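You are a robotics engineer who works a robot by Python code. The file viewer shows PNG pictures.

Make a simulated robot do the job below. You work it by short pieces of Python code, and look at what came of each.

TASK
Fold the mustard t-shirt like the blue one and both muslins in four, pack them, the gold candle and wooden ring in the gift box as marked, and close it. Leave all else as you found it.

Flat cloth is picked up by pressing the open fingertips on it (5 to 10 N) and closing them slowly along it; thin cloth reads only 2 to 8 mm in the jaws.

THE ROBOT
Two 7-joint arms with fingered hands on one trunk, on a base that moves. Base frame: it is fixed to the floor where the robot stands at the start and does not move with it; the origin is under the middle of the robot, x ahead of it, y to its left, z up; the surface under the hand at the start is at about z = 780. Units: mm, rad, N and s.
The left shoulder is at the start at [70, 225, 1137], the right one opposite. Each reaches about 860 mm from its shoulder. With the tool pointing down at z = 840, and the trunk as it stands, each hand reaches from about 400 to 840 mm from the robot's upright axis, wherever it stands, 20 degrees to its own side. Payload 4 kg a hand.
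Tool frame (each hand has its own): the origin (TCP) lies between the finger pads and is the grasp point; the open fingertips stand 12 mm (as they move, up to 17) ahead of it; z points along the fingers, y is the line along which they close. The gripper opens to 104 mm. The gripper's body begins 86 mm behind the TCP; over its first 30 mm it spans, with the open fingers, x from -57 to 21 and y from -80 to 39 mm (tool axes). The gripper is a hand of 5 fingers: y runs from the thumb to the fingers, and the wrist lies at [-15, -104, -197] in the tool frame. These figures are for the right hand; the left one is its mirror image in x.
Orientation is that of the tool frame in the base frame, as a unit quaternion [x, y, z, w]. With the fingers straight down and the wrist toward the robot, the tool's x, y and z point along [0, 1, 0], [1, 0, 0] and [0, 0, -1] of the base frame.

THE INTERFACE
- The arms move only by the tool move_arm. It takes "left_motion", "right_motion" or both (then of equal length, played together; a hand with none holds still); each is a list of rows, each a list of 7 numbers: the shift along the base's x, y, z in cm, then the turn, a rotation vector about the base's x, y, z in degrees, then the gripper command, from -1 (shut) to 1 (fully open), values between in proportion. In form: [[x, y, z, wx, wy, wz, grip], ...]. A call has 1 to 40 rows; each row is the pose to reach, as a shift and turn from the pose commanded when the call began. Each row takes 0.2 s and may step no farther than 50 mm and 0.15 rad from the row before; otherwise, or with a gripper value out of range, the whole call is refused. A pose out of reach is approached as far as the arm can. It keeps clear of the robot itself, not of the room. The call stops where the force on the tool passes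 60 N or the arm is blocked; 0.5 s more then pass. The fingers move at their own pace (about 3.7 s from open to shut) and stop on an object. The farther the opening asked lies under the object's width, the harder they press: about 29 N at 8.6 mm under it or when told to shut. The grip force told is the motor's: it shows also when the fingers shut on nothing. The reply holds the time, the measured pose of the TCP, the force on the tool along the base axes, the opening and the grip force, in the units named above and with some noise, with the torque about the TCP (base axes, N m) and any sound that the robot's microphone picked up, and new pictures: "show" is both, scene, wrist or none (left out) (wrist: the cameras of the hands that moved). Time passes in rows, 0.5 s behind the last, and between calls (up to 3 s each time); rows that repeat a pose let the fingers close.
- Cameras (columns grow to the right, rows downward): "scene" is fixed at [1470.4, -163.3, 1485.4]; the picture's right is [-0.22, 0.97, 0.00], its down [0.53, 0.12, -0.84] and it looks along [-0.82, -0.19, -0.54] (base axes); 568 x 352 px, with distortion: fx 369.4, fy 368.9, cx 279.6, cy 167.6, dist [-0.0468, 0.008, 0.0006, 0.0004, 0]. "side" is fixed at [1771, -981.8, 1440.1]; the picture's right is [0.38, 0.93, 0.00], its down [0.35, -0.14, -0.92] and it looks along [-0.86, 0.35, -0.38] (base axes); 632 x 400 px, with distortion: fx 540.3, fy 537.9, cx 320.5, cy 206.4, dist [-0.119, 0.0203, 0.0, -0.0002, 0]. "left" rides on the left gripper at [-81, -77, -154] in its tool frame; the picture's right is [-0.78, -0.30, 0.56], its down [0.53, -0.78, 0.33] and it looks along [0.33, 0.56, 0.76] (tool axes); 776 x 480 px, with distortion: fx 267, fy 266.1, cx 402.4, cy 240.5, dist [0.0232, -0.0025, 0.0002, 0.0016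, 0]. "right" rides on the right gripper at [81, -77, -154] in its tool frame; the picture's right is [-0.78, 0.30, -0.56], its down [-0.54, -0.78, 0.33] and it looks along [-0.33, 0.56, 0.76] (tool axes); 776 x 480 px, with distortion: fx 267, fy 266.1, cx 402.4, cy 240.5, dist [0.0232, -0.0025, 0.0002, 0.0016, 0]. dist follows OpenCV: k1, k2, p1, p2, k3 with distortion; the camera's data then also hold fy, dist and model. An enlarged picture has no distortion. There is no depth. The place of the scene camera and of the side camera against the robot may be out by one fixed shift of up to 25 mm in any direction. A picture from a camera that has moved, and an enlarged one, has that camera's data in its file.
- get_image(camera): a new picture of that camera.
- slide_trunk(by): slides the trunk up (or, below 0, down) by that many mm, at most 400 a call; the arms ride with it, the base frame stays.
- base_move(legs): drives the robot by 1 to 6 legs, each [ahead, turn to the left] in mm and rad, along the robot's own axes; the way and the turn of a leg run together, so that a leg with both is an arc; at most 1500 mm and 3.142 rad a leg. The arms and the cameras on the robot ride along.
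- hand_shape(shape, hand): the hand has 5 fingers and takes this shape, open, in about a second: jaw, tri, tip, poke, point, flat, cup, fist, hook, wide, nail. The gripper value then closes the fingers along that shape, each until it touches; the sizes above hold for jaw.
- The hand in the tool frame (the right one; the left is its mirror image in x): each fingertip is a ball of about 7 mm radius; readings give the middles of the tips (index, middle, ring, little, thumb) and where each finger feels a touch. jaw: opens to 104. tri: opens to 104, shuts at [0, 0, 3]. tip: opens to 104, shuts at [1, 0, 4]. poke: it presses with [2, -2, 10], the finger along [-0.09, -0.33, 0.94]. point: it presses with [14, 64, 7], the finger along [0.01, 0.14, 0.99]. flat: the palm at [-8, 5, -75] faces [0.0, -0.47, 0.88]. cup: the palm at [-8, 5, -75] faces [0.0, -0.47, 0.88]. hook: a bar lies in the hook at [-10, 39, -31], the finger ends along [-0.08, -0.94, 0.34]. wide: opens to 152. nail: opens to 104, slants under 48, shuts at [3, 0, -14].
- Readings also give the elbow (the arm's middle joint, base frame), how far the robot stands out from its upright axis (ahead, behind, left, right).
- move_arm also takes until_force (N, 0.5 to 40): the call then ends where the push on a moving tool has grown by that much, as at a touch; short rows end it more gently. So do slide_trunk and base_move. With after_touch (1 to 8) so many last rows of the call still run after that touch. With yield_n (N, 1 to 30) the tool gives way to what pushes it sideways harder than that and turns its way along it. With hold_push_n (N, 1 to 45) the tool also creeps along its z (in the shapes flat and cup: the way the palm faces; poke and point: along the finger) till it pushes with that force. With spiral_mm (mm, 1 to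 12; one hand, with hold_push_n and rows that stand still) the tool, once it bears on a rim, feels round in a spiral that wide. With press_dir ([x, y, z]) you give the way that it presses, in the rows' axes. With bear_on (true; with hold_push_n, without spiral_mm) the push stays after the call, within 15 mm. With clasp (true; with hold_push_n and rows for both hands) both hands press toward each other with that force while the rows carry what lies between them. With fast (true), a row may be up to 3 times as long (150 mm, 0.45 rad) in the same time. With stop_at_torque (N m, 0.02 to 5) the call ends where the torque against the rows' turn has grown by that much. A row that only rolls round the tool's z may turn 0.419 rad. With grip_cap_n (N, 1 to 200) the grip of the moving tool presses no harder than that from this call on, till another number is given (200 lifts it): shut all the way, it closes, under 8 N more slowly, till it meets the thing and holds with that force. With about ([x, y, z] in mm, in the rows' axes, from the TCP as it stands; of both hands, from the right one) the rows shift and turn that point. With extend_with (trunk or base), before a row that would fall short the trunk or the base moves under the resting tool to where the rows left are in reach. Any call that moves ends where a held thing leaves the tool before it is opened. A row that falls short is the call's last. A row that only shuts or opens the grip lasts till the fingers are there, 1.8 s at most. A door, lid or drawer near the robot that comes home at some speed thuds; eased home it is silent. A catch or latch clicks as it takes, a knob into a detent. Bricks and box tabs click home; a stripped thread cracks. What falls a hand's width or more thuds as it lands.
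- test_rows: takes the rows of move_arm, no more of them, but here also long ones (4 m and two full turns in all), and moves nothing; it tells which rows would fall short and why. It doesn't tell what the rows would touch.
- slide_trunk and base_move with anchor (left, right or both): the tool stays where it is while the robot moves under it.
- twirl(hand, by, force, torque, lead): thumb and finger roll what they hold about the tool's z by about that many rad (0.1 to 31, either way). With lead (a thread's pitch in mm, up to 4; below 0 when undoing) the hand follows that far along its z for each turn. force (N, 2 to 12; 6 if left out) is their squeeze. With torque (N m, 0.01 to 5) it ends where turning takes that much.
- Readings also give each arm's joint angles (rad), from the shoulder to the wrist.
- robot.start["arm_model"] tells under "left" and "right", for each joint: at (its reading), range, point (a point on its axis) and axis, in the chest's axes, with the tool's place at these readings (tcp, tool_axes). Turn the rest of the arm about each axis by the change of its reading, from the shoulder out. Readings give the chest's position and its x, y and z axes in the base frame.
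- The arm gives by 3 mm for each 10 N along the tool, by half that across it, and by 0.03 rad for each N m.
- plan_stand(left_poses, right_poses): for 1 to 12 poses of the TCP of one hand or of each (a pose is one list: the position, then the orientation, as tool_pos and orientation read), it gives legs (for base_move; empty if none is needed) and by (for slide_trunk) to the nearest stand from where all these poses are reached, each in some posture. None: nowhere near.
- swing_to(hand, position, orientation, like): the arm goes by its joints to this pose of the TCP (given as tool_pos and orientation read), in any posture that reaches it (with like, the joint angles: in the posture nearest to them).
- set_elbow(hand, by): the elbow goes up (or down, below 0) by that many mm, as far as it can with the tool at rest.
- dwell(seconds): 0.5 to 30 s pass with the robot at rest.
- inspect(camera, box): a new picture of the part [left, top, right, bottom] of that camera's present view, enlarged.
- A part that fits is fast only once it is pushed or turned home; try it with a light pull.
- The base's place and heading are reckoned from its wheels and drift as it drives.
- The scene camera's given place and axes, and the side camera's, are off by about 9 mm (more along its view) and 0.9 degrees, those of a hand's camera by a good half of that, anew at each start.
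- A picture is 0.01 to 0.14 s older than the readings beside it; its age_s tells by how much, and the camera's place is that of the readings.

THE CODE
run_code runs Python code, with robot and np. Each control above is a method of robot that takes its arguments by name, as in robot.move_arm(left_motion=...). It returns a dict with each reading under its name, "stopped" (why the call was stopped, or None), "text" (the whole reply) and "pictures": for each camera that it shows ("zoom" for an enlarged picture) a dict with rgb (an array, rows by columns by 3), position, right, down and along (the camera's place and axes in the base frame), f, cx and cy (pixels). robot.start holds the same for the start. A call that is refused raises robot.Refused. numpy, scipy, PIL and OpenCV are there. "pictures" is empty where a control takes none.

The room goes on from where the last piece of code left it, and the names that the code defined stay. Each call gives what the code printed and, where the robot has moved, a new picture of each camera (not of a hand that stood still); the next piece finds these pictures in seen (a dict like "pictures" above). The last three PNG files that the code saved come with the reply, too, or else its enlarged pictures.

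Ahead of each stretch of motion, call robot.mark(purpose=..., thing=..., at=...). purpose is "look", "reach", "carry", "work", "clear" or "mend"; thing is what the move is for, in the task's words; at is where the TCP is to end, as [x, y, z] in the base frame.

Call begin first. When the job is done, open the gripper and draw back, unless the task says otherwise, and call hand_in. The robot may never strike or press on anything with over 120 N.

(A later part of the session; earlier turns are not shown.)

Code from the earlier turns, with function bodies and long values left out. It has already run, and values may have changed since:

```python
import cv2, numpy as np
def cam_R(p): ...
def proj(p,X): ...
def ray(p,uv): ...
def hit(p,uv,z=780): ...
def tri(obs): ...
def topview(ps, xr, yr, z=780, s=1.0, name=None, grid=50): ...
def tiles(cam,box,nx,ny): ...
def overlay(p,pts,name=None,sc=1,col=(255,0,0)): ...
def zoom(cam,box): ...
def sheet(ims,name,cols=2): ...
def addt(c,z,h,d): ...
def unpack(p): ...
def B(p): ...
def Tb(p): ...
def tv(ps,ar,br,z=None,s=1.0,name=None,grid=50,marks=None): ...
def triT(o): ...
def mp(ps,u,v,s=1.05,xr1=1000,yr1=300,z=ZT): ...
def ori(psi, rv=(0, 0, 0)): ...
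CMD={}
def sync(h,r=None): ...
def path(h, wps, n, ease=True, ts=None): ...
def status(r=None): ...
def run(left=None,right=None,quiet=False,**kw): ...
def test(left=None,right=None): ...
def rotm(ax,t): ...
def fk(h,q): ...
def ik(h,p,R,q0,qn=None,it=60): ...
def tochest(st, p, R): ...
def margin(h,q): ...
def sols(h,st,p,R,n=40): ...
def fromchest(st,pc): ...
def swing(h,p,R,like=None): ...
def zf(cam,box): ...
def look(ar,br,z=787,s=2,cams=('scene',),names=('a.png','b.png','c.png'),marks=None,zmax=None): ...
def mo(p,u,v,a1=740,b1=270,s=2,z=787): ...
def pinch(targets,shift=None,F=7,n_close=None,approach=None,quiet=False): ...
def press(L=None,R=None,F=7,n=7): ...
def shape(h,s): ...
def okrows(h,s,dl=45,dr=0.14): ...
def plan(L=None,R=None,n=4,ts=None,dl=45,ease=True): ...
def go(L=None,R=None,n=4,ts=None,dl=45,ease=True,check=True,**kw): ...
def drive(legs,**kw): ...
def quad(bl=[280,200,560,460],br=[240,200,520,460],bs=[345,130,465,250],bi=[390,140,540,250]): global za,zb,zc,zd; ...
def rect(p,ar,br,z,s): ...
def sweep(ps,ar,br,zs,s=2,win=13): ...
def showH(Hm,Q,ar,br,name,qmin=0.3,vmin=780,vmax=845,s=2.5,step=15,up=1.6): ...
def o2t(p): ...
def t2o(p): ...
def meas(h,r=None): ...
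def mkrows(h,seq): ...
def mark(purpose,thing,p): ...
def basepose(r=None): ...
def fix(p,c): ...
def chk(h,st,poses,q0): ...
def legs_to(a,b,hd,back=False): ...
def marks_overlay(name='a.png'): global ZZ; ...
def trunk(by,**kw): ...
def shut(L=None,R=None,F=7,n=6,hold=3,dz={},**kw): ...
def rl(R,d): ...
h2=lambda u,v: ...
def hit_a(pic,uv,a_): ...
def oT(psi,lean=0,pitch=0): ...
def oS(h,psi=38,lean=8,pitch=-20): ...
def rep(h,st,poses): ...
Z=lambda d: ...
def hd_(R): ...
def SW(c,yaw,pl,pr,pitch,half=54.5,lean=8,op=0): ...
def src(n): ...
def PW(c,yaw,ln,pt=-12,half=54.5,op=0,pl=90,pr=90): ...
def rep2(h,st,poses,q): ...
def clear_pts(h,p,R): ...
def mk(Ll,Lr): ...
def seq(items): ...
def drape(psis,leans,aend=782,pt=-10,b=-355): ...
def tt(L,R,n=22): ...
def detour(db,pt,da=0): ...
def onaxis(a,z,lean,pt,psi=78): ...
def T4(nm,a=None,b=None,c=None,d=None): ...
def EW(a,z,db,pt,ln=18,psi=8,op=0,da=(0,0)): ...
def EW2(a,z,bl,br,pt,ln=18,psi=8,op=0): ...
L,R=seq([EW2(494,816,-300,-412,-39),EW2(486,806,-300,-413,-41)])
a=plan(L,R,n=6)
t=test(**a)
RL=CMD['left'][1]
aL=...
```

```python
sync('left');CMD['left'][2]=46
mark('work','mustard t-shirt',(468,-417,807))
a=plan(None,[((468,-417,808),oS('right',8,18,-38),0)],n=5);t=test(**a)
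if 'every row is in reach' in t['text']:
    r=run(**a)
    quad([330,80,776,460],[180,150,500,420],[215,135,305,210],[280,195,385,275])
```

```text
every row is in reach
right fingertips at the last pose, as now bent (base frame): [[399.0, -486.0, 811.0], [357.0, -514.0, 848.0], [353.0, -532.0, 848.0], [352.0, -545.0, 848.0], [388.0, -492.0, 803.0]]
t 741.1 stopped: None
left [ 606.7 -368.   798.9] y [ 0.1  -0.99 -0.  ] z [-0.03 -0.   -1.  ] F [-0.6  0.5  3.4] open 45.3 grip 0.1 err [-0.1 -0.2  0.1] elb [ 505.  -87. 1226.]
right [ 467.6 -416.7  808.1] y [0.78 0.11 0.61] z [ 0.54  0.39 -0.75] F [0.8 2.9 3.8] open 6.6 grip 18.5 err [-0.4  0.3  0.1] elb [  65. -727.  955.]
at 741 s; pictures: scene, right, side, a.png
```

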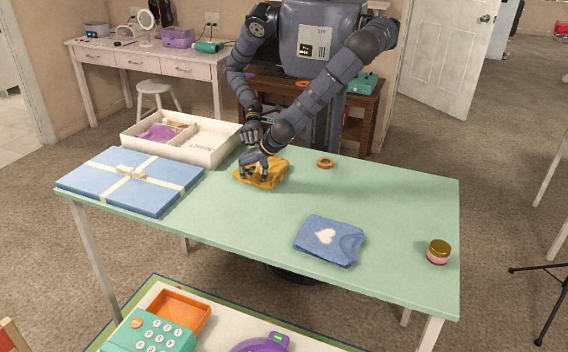

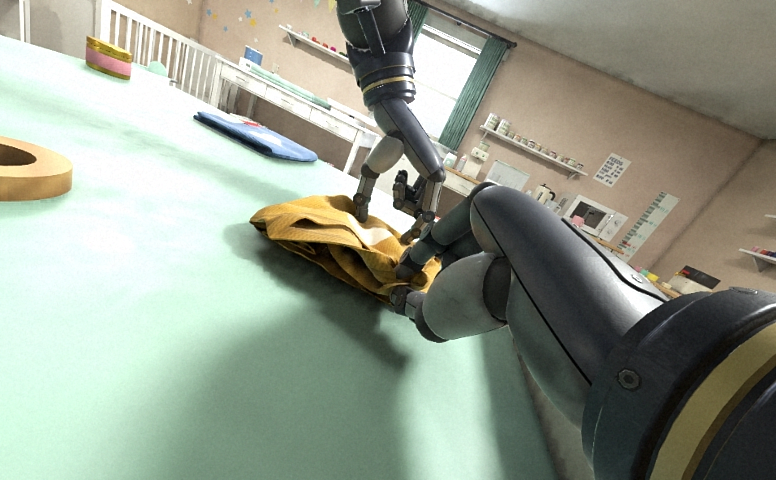

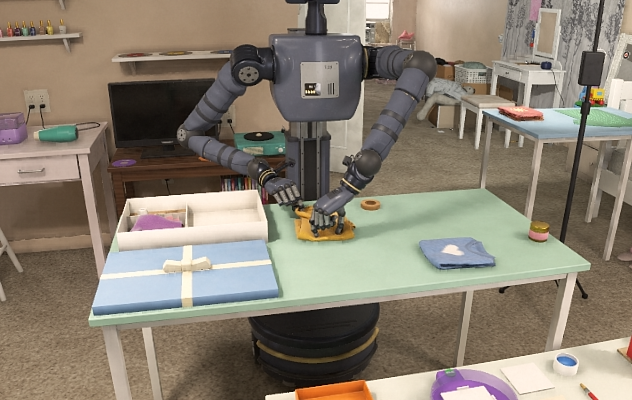

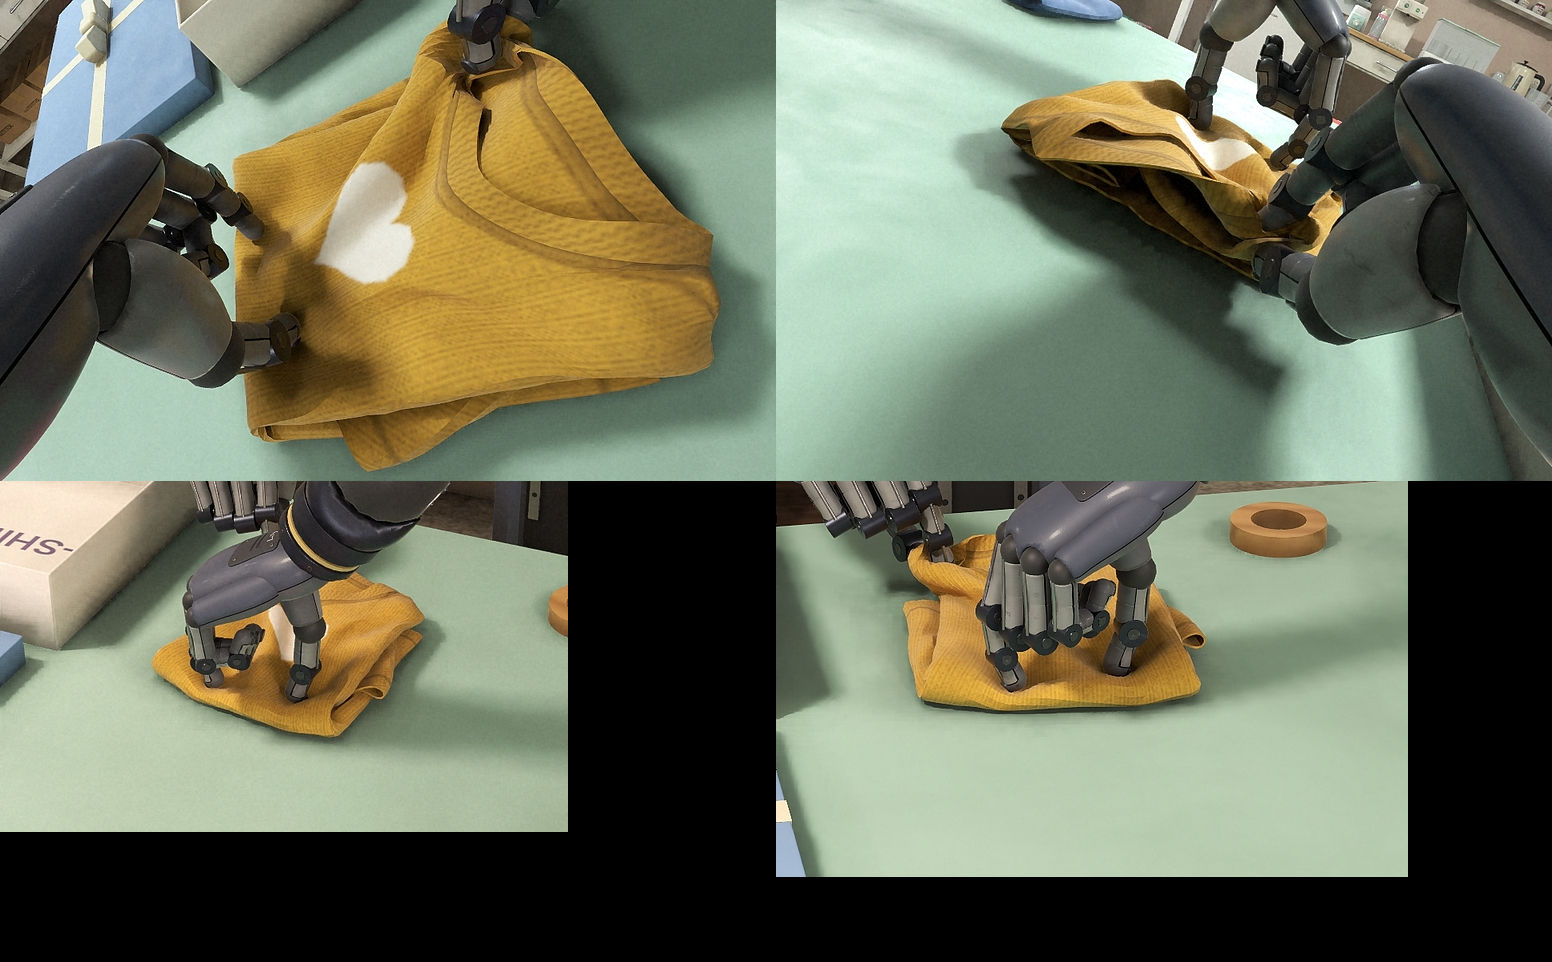

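```python
RR=CMD['right'][1];RL=CMD['left'][1];pl=CMD['left'][0]
aR=[((468,-417,809),RR,14),((458,-418,811),oS('right',10,18,-35),28),((446,-421,826),oS('right',14,17,-30),32),((465,-436,866),oS('right',36,14,-20),40),((520,-462,884),oS('right',68,10,-14),50),((548,-466,880),oS('right',86,8,-14),56)]
aL=[(pl,RL,46),(pl,RL,46),(pl+[0,0,18],RL,46),((596,-335,860),oS('left',85,4,-4),50),((568,-280,880),oS('left',87,6,-10),54),((552,-258,880),oS('left',88,8,-14),56)]
a=plan(aL,aR,n=21,ts=[2.5,5,7.5,12,17,21],ease=False);t=test(**a)
if 'every row is in reach' in t['text']:
    mark('clear','mustard t-shirt',(548,-466,880))
    r=run(**a)
    _=look((400,700),(-500,-220),z=800,s=2.5,cams=('scene','side'),names=('b.png','c.png'))
    quad([330,130,620,400],[200,130,470,400],[215,135,305,210],[280,195,385,275])
```

```text
every row is in reach
left fingertips at the last pose, as now bent (base frame): [[496.0, -376.0, 882.0], [518.0, -334.0, 921.0], [536.0, -332.0, 926.0], [549.0, -331.0, 931.0], [504.0, -318.0, 868.0]]
right fingertips at the last pose, as now bent (base frame): [[461.0, -543.0, 879.0], [474.0, -570.0, 934.0], [491.0, -578.0, 939.0], [503.0, -582.0, 941.0], [464.0, -557.0, 877.0]]
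t 746.4 stopped: None
left [ 552.  -257.8  878.7] y [ 0.03 -0.97  0.25] z [-0.13 -0.25 -0.96] F [-0.6  0.1  0.2] open 54.7 grip 0.0 err [ 0.   0.2 -1.3] elb [ 449.  103. 1220.]
right [ 548.  -466.1  880.5] y [0.06 0.97 0.24] z [-0.13  0.24 -0.96] F [-0.6  4.1  1.9] open 55.7 grip 0.1 err [ 0.  -0.1  0.5] elb [ 343. -801. 1120.]
at 746 s; pictures: scene, right, left, side, b.png, c.png, a.png
```

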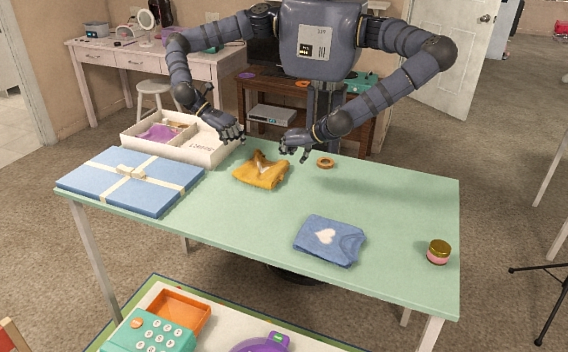

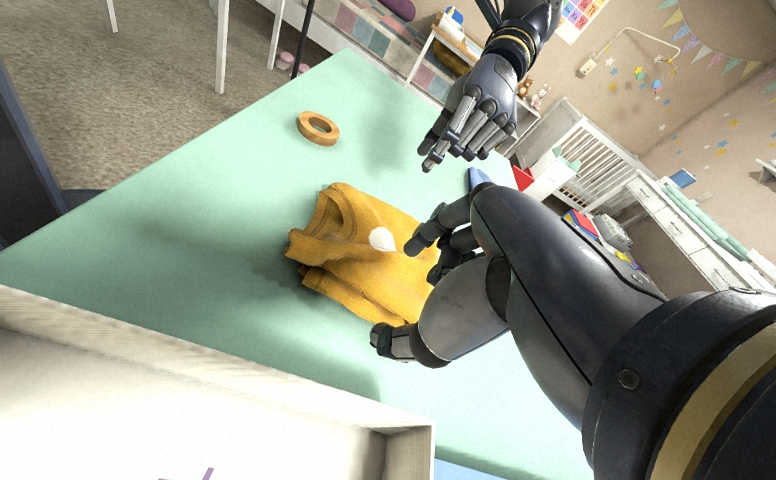

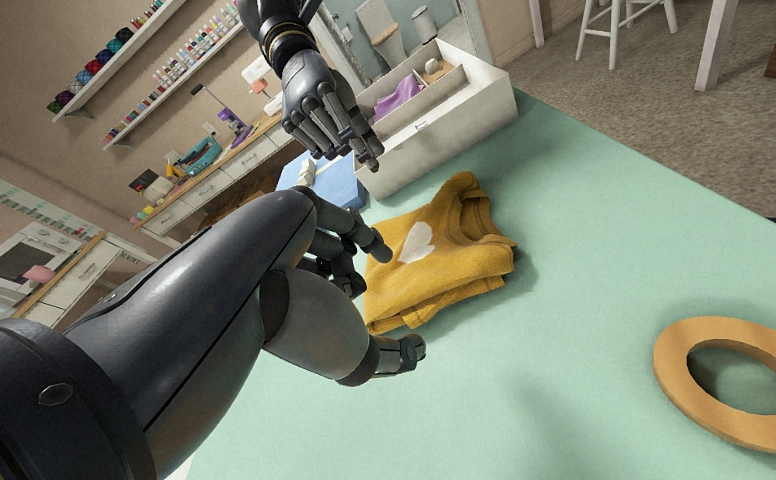

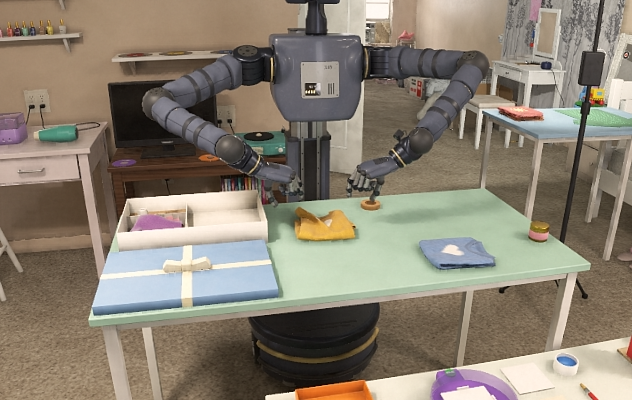

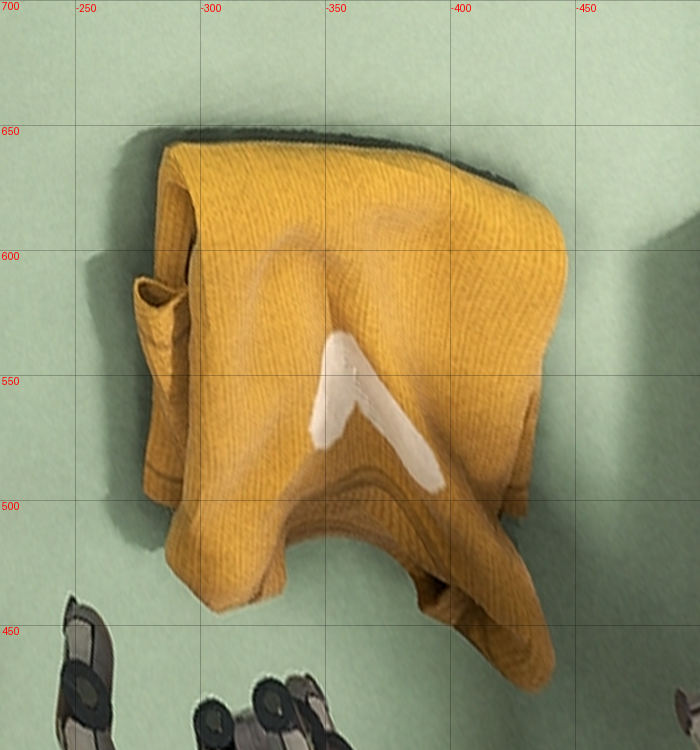

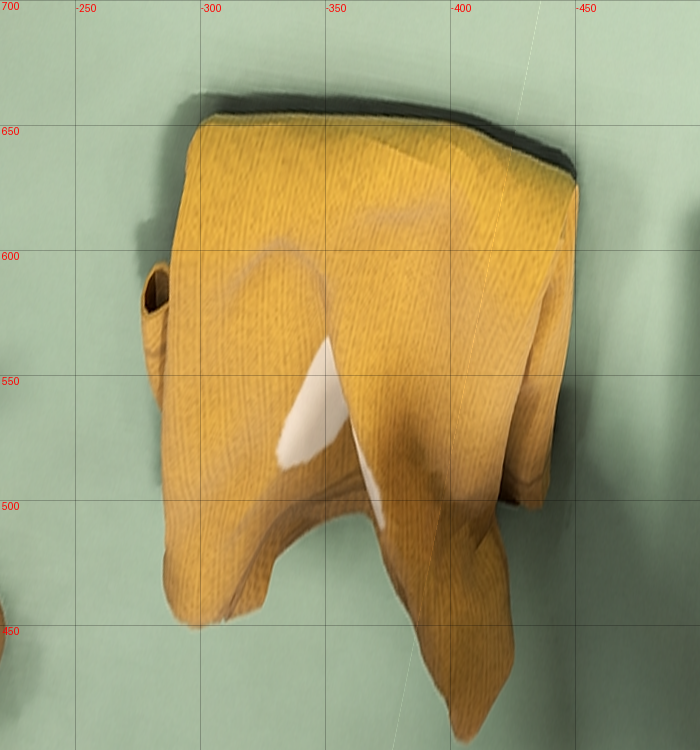

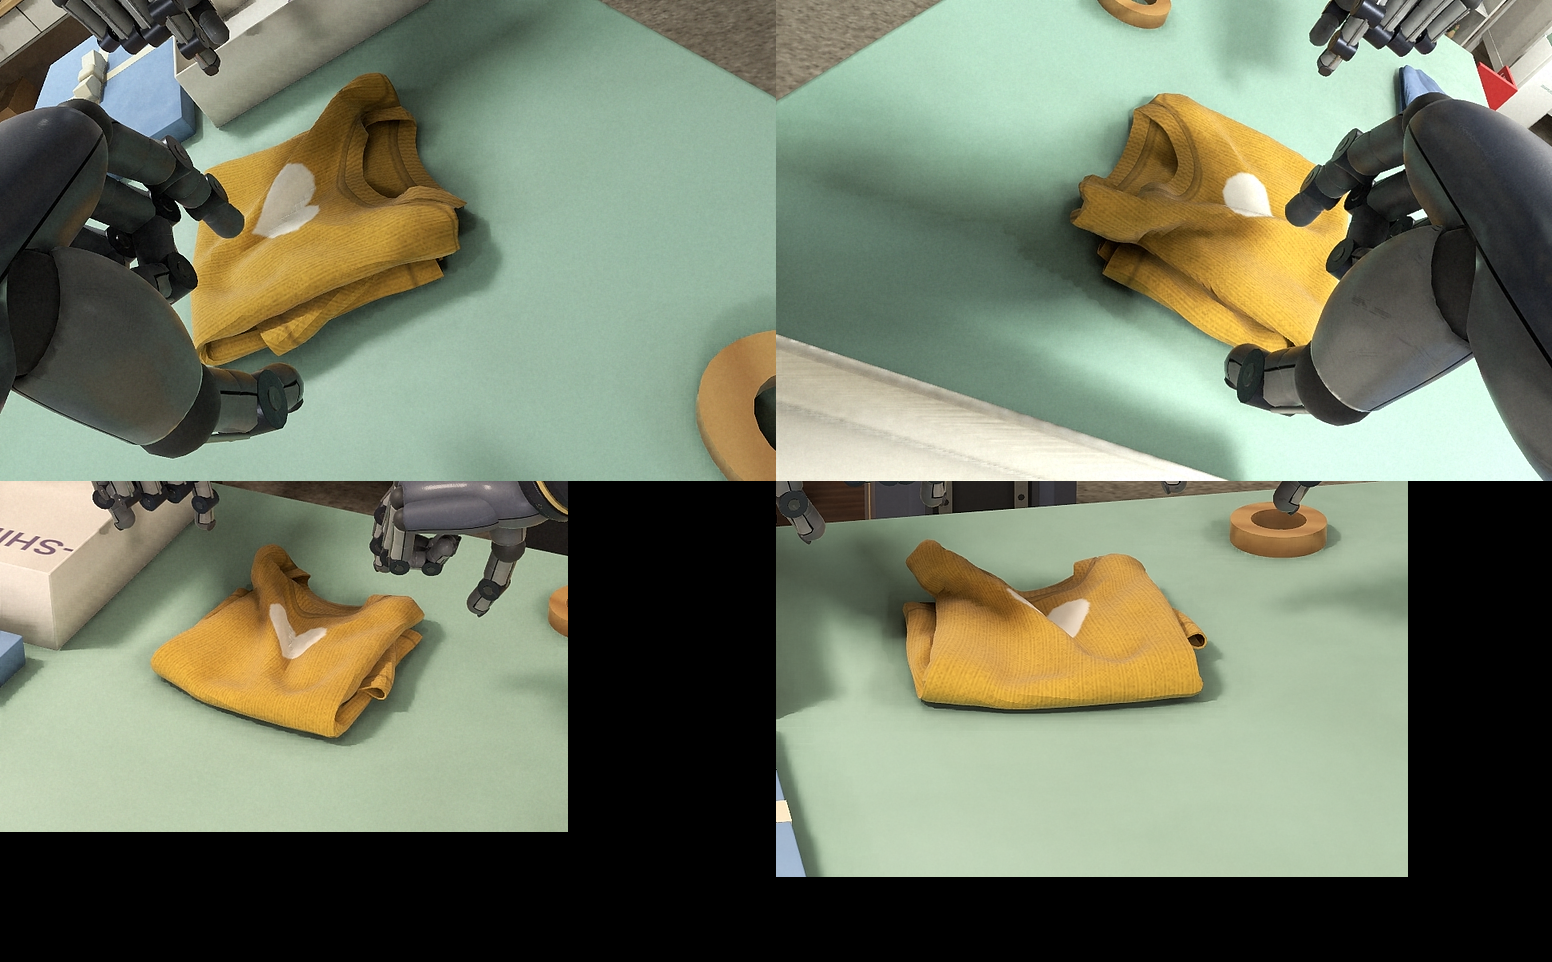

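```python
T4('R shoulder',a=(375,75),b=(1085,180),c=(268,545),d=(925,541))
T4('L shoulder',b=(1165,95),c=(410,597),d=(1120,556))
T4('R hem corner',b=(1103,272),c=(248,588))
T4('L hem corner',a=(443,275),c=(420,632))
T4('sleeve tip',a=(278,353),c=(385,697),d=(1205,640))
BL=oS('left',90,8,-13);BR=oS('right',90,8,-16)
mark('reach','mustard t-shirt',(545,-419,802))
r=go([((546,-285,848),BL,56),((545,-295,822),BL,56),((545,-296,801.5),BL,56)],[((546,-436,850),BR,56),((545,-421,824),BR,56),((545,-420,803),BR,56)],n=9,ts=[3,6,9])
quad([330,180,570,400],[230,180,470,400],[215,135,305,210],[280,195,385,275])
```

```text
R shoulder (array([ 462.2, -418.3,  823.1]), [array([ 1., -2.]), array([3.1, 2.5]), array([ 2. , -0.3]), array([-1.1,  0.8])])
L shoulder (array([ 470.1, -300.8,  806.4]), [array([ 0.5, -5.1]), array([-1.2,  3.1]), array([-2.7,  1.1])])
R hem corner (array([ 484.3, -433.9,  789. ]), [array([ -2.7, -12.6]), array([-7.7,  4.4])])
L hem corner (array([ 485.7, -284.9,  790.8]), [array([-0.7, -1.4]), array([0.8, 0.7])])
sleeve tip (array([ 579.8, -276.4,  797. ]), [array([0.4, 2.2]), array([-0.9, -1.9]), array([-0.1,  1.1])])
t 748.7 stopped: None
left [ 544.7 -295.9  800.8] y [ 0.   -0.97  0.23] z [-0.14 -0.23 -0.96] F [ 0.7 -0.3  1.1] open 54.7 grip 0.1 err [-0.3  0.1 -0.7] elb [ 472.   60. 1163.]
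right [ 545.1 -419.8  803.2] y [0.   0.96 0.27] z [-0.14  0.27 -0.95] F [1.4 1.4 2.9] open 55.7 grip 0.0 err [0.1 0.2 0.2] elb [ 369. -763. 1075.]
at 749 s; pictures: scene, right, left, side, a.png
```

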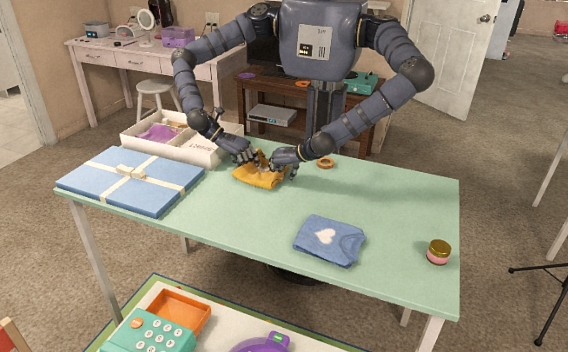

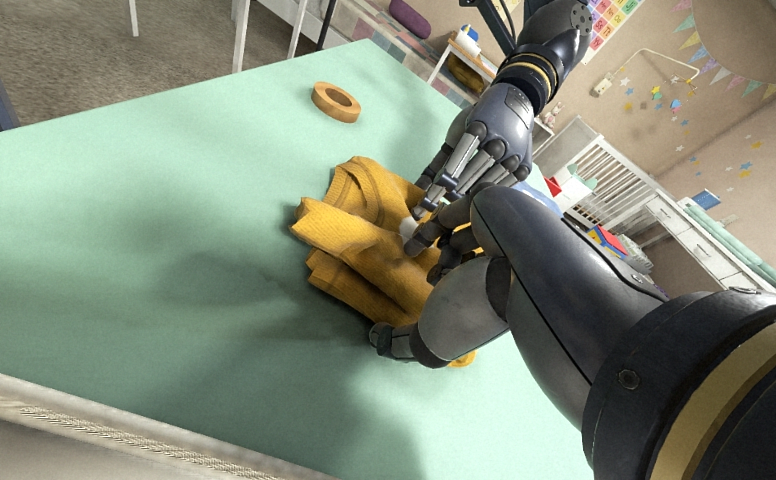

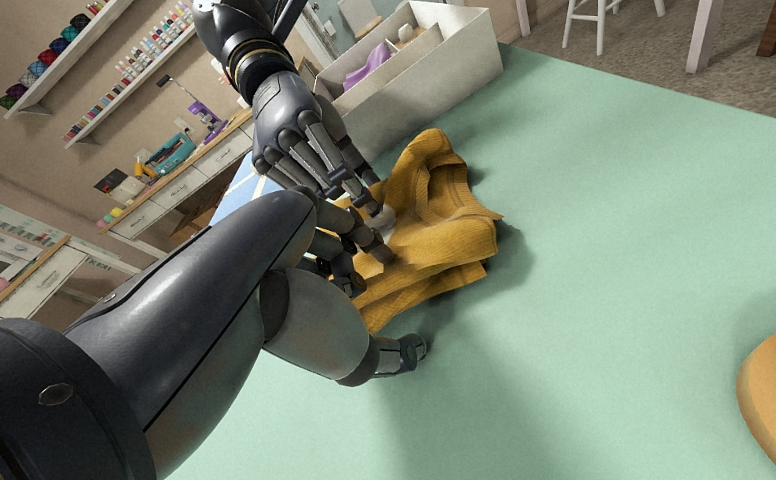

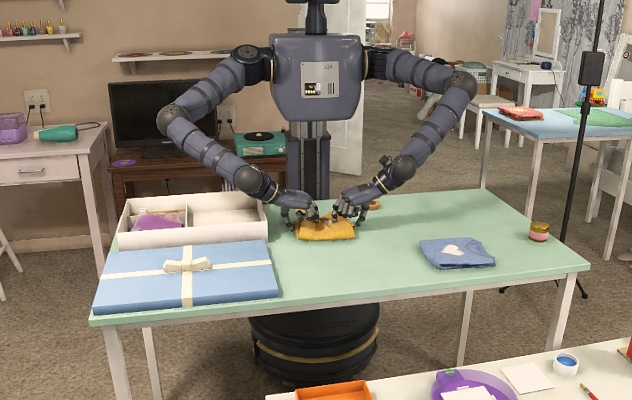

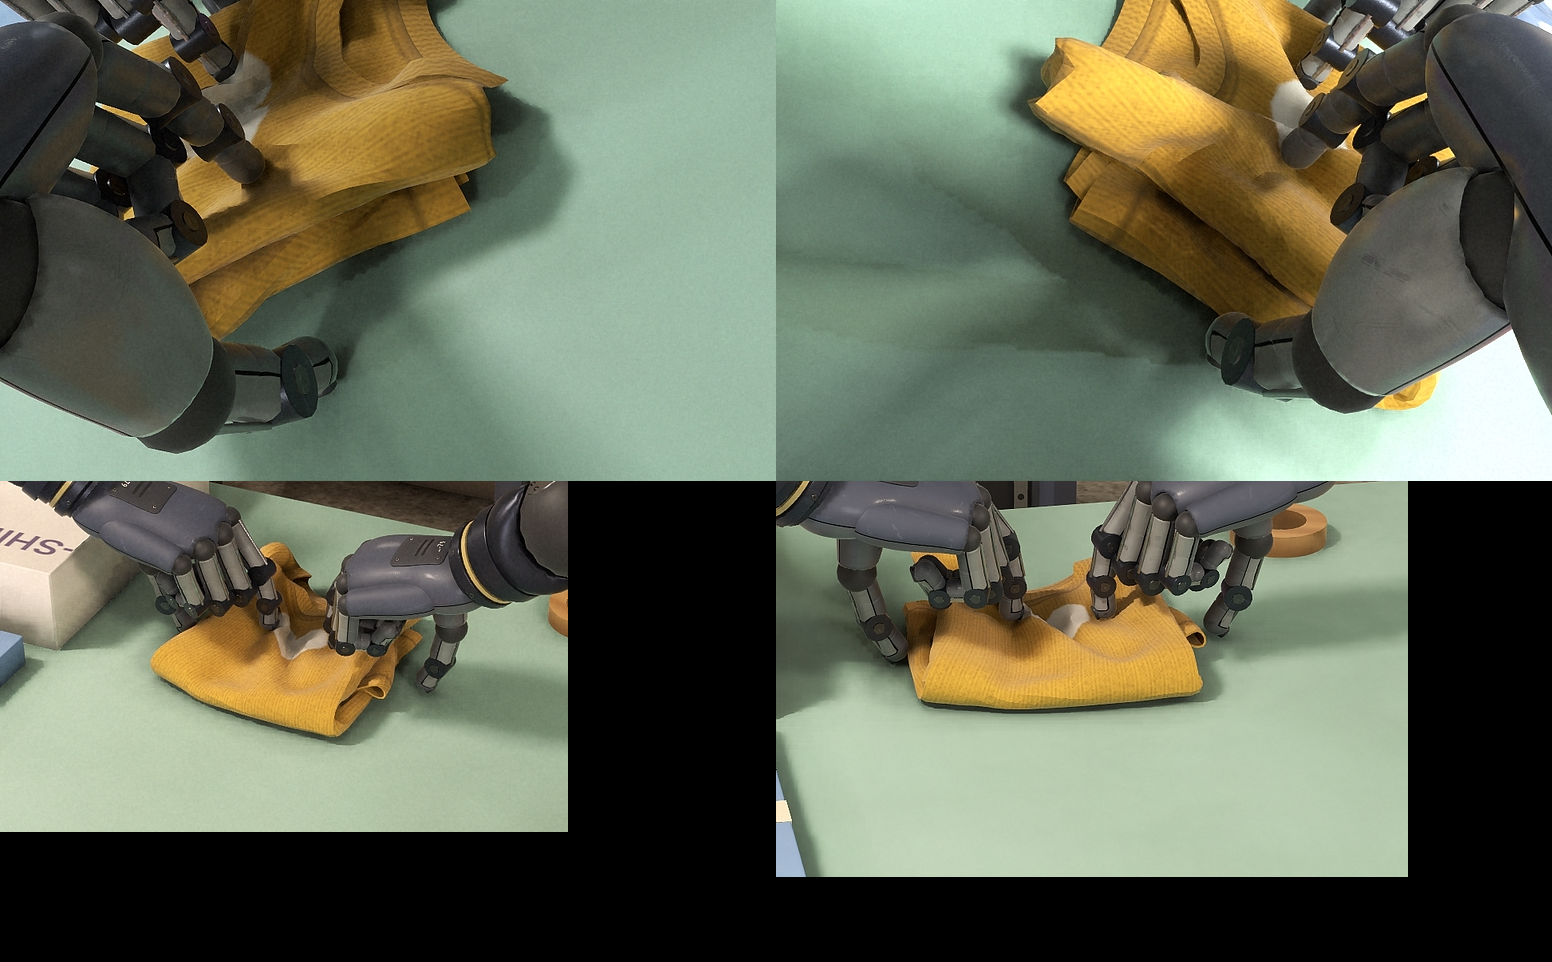

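```python
pL=np.array([545,-305,795.8]);pR=np.array([545,-414,796.5])
mark('carry','mustard t-shirt',(545,-414,850))
r=go([(pL,BL,12),(pL,BL,0),(pL,BL,0),(pL+[0,0,15],BL,0),(pL+[0,0,54],BL,0)],[(pR,BR,12),(pR,BR,0),(pR,BR,0),(pR+[0,0,15],BR,0),(pR+[0,0,54],BR,0)],n=20,ts=[10,12,14,16.5,20],ease=False,grip_cap_n=20)
quad([330,150,600,420],[200,150,470,420],[210,125,310,210],[275,180,385,270])
```

```text
t 753.9 stopped: None
left [ 544.9 -304.8  848.4] y [ 0.   -0.97  0.23] z [-0.14 -0.23 -0.96] F [-0.1 -0.9 -0.4] open 9.0 grip 19.7 err [-0.1  0.2 -1.4] elb [ 473.   61. 1202.]
right [ 544.9 -414.2  850.6] y [0.   0.96 0.27] z [-0.14  0.27 -0.95] F [ 0.4  4.6 -0.1] open 12.3 grip 8.8 err [-0.1 -0.2  0.1] elb [ 372. -773. 1099.]
at 754 s; pictures: scene, right, left, side, a.png
```

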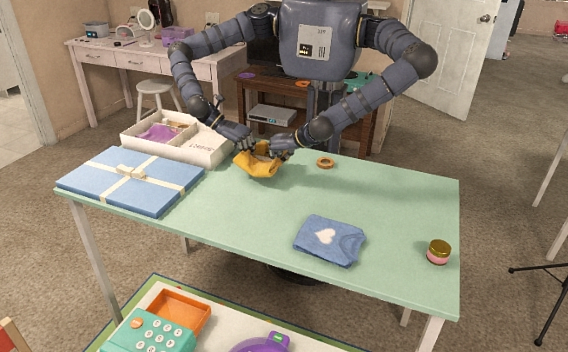

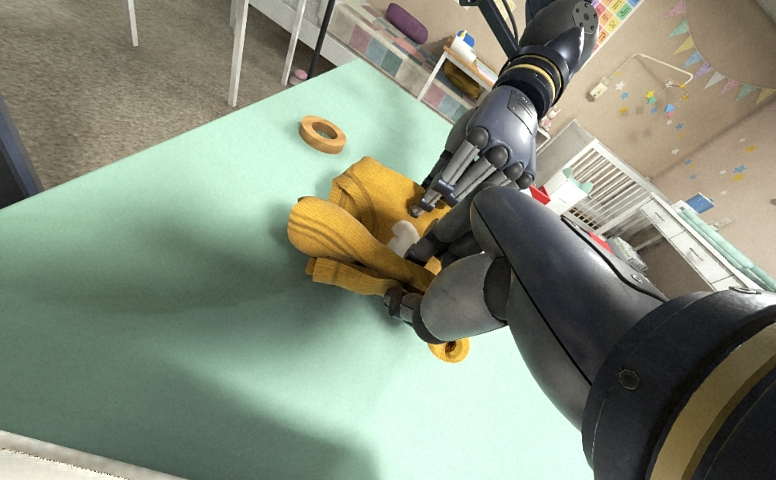

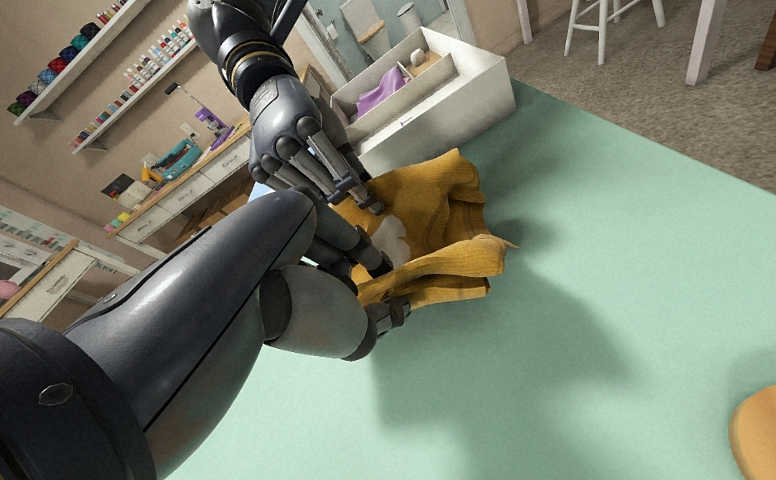

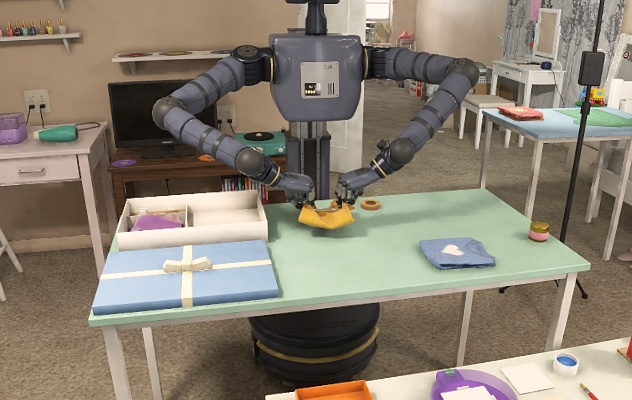

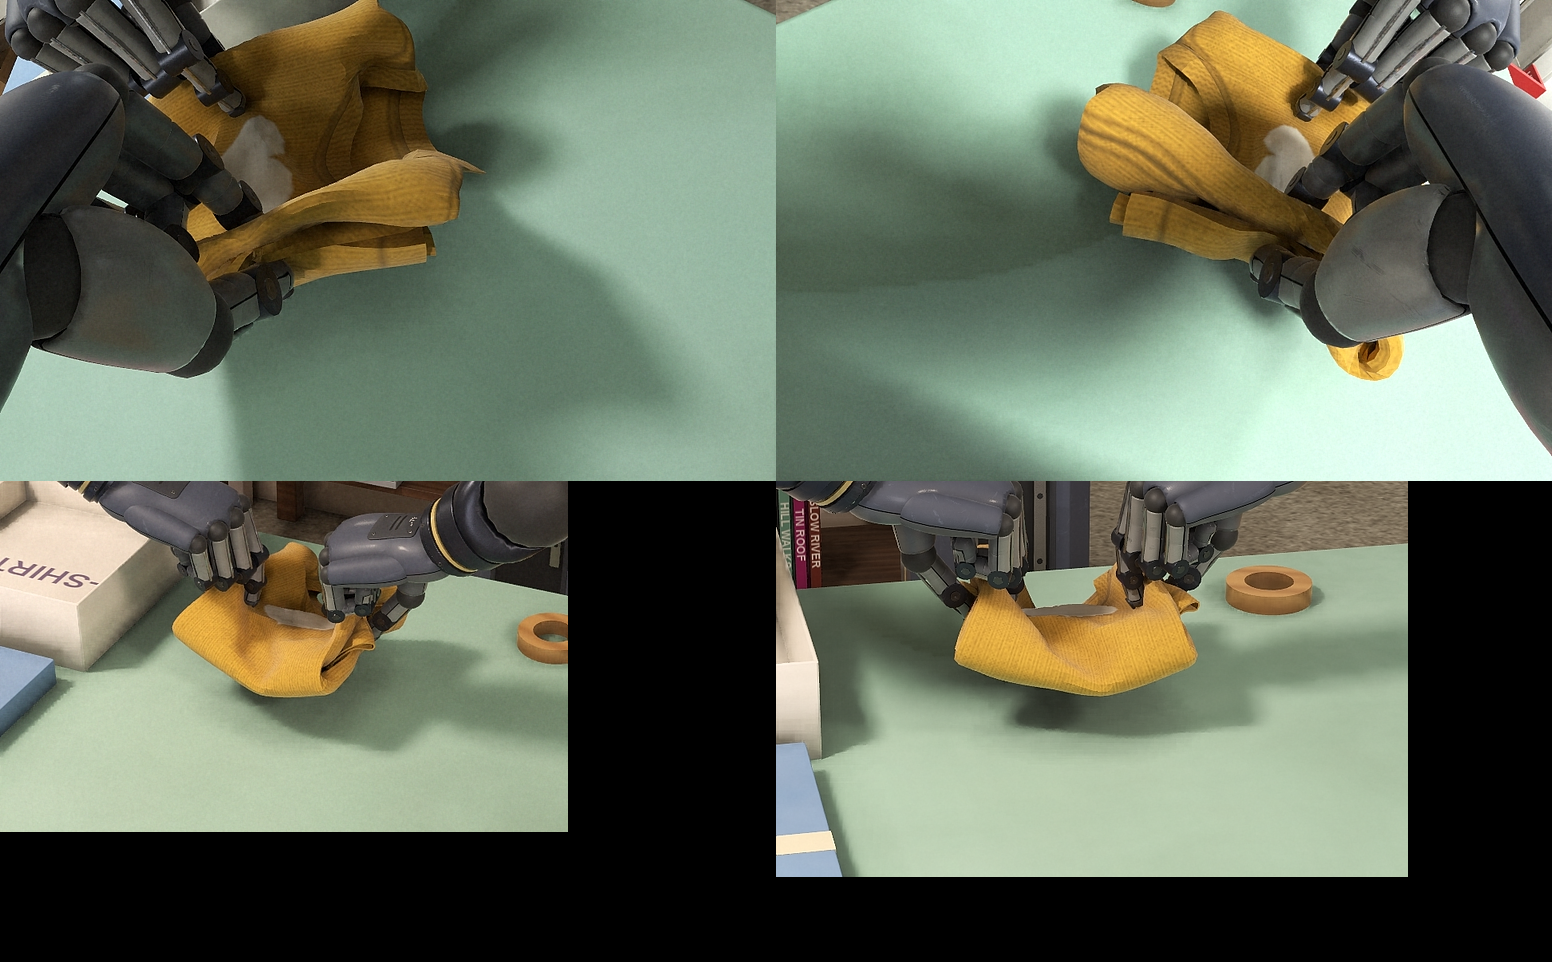

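```python
def CW(a,b,z,ptl,ptr,half=54.5,ln=8,op=0):
    return ((a,b+half,z),oS('left',90,ln,ptl),op),((a,b-half,z),oS('right',90,ln,ptr),op)
L,R=seq([CW(540,-378,895,-13,-16),CW(515,-470,915,-10,-16),CW(488,-580,915,-5,-17),CW(477,-632,895,-2,-17),CW(475,-638,840,-1,-17)])
a=plan(L,R,n=19);t=test(**a)
if 'every row is in reach' in t['text']:
    mark('carry','mustard t-shirt',(475,-692,840))
    r=run(**a)
    quad([300,120,620,420],[180,120,500,420],[150,95,260,175],[150,165,290,255])
```

```text
every row is in reach
left fingertips at the last pose, as now bent (base frame): [[367.0, -664.0, 836.0], [387.0, -653.0, 896.0], [405.0, -655.0, 899.0], [418.0, -655.0, 903.0], [372.0, -646.0, 837.0]]
right fingertips at the last pose, as now bent (base frame): [[353.0, -750.0, 841.0], [365.0, -784.0, 894.0], [383.0, -789.0, 898.0], [394.0, -794.0, 900.0], [350.0, -770.0, 836.0]]
t 758.6 stopped: None
left [ 474.3 -584.   838.6] y [ 0.   -1.    0.02] z [-0.14 -0.02 -0.99] F [-0.7 -0.4 -0.1] open 8.0 grip 20.2 err [-0.7 -0.5 -1.4] elb [ 475. -220. 1202.]
right [ 474.9 -692.5  839.8] y [-0.    0.96  0.29] z [-0.14  0.29 -0.95] F [1.  3.9 0. ] open 12.3 grip 8.9 err [-0.1  0.  -0.2] elb [ 247. -848. 1145.]
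at 759 s; pictures: scene, right, left, side, a.png
```

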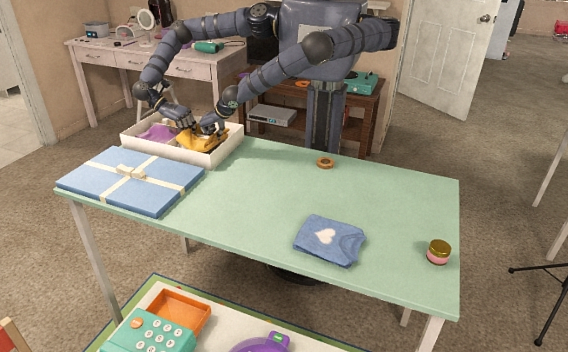

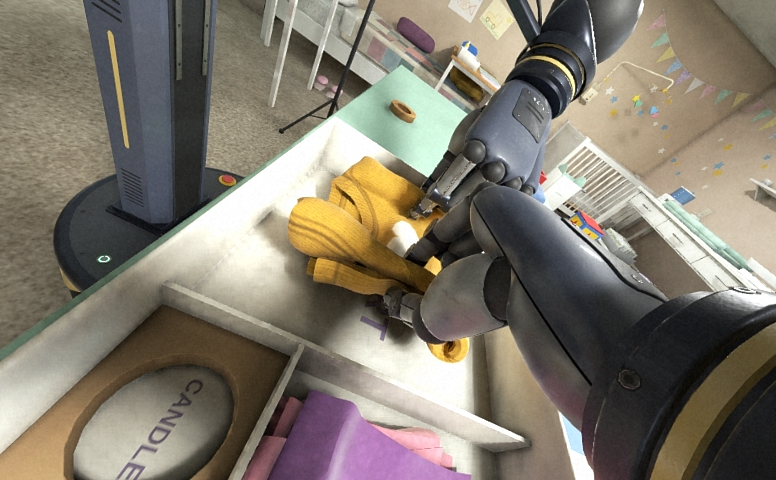

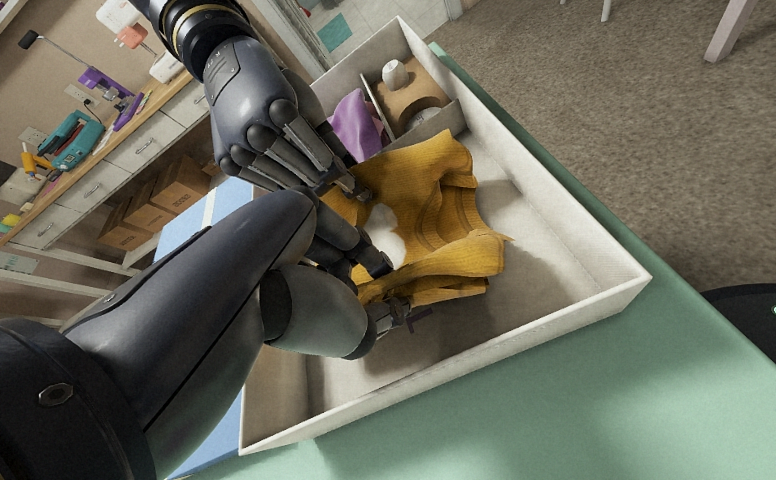

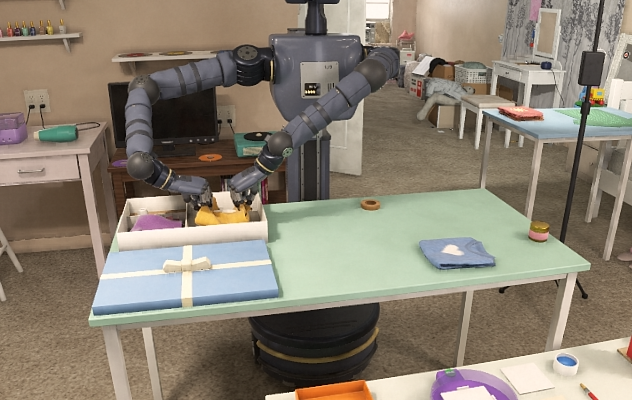

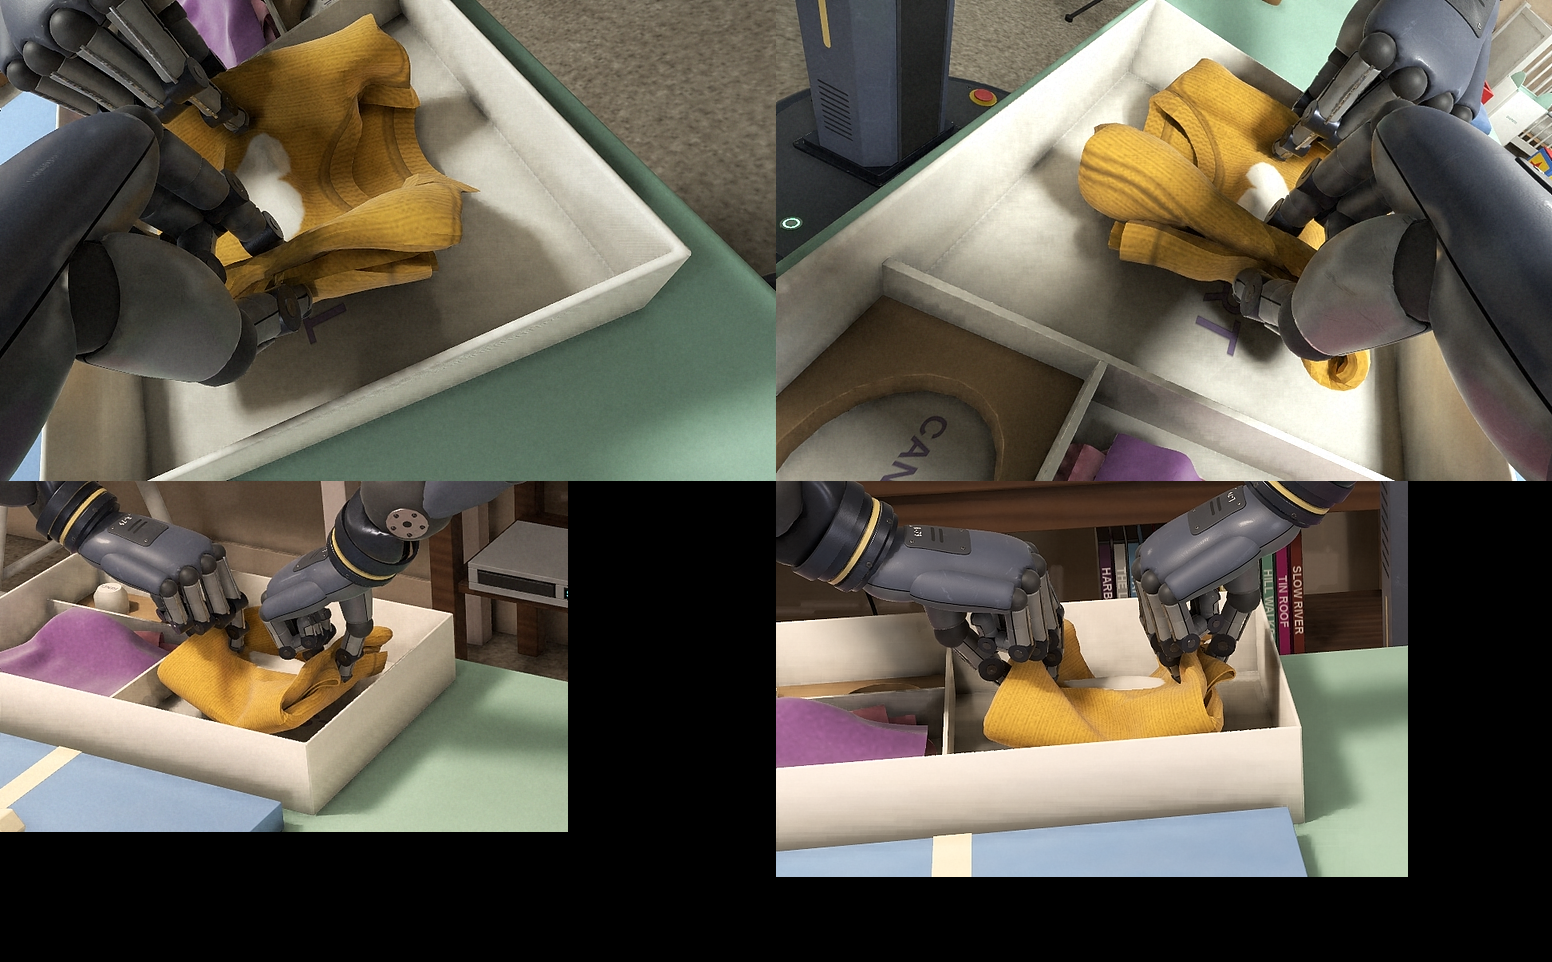

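```python
BOX4=fix(robot.get_image(camera='right')['pictures']['right'],'right');BOX4L=zf('left',[340,20,500,160])
L,R=seq([CW(475,-638,806,0,-16,half=55)])
mark('carry','mustard t-shirt',(475,-693,806))
r=go(L,R,n=6,until_force=10)
if not r['stopped']:
    L,R=seq([CW(475,-638,806,1,-14,half=55,op=18),CW(475,-638,811,1,-13,half=56,op=30),CW(475,-638,845,0,-12,half=62,op=36),CW(476,-638,885,-6,-10,half=85,op=36)])
    mark('clear','mustard t-shirt',(476,-723,885))
    r=go(L,R,n=13,ts=[2.5,5,9,13],ease=False)
quad([330,130,620,420],[200,130,500,420],[150,105,260,175],[150,175,290,255])
```

```text
t 761.1 stopped: None
left [ 475.  -583.1  805.7] y [-0. -1.  0.] z [-0.14 -0.   -0.99] F [-0.7  0.6  2.2] open 7.8 grip 19.9 err [-0.  -0.1 -0.3] elb [ 475. -213. 1155.]
right [ 474.8 -692.9  805.7] y [-0.    0.96  0.28] z [-0.14  0.27 -0.95] F [2.  2.3 2.1] open 12.3 grip 9.2 err [-0.2  0.1 -0.3] elb [ 258. -843. 1134.]
t 764.2 stopped: None
left [ 475.5 -553.1  883.9] y [ 0.   -0.99  0.11] z [-0.14 -0.11 -0.98] F [-0.2  0.6 -0.2] open 35.8 grip 0.1 err [-0.5 -0.1 -1.1] elb [ 500. -140. 1176.]
right [ 475.3 -723.   885.1] y [0.   0.99 0.17] z [-0.14  0.17 -0.97] F [2.8 2.  0. ] open 36.2 grip 0.1 err [-0.7  0.   0.1] elb [ 229. -855. 1170.]
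at 764 s; pictures: scene, right, left, side, a.png
```

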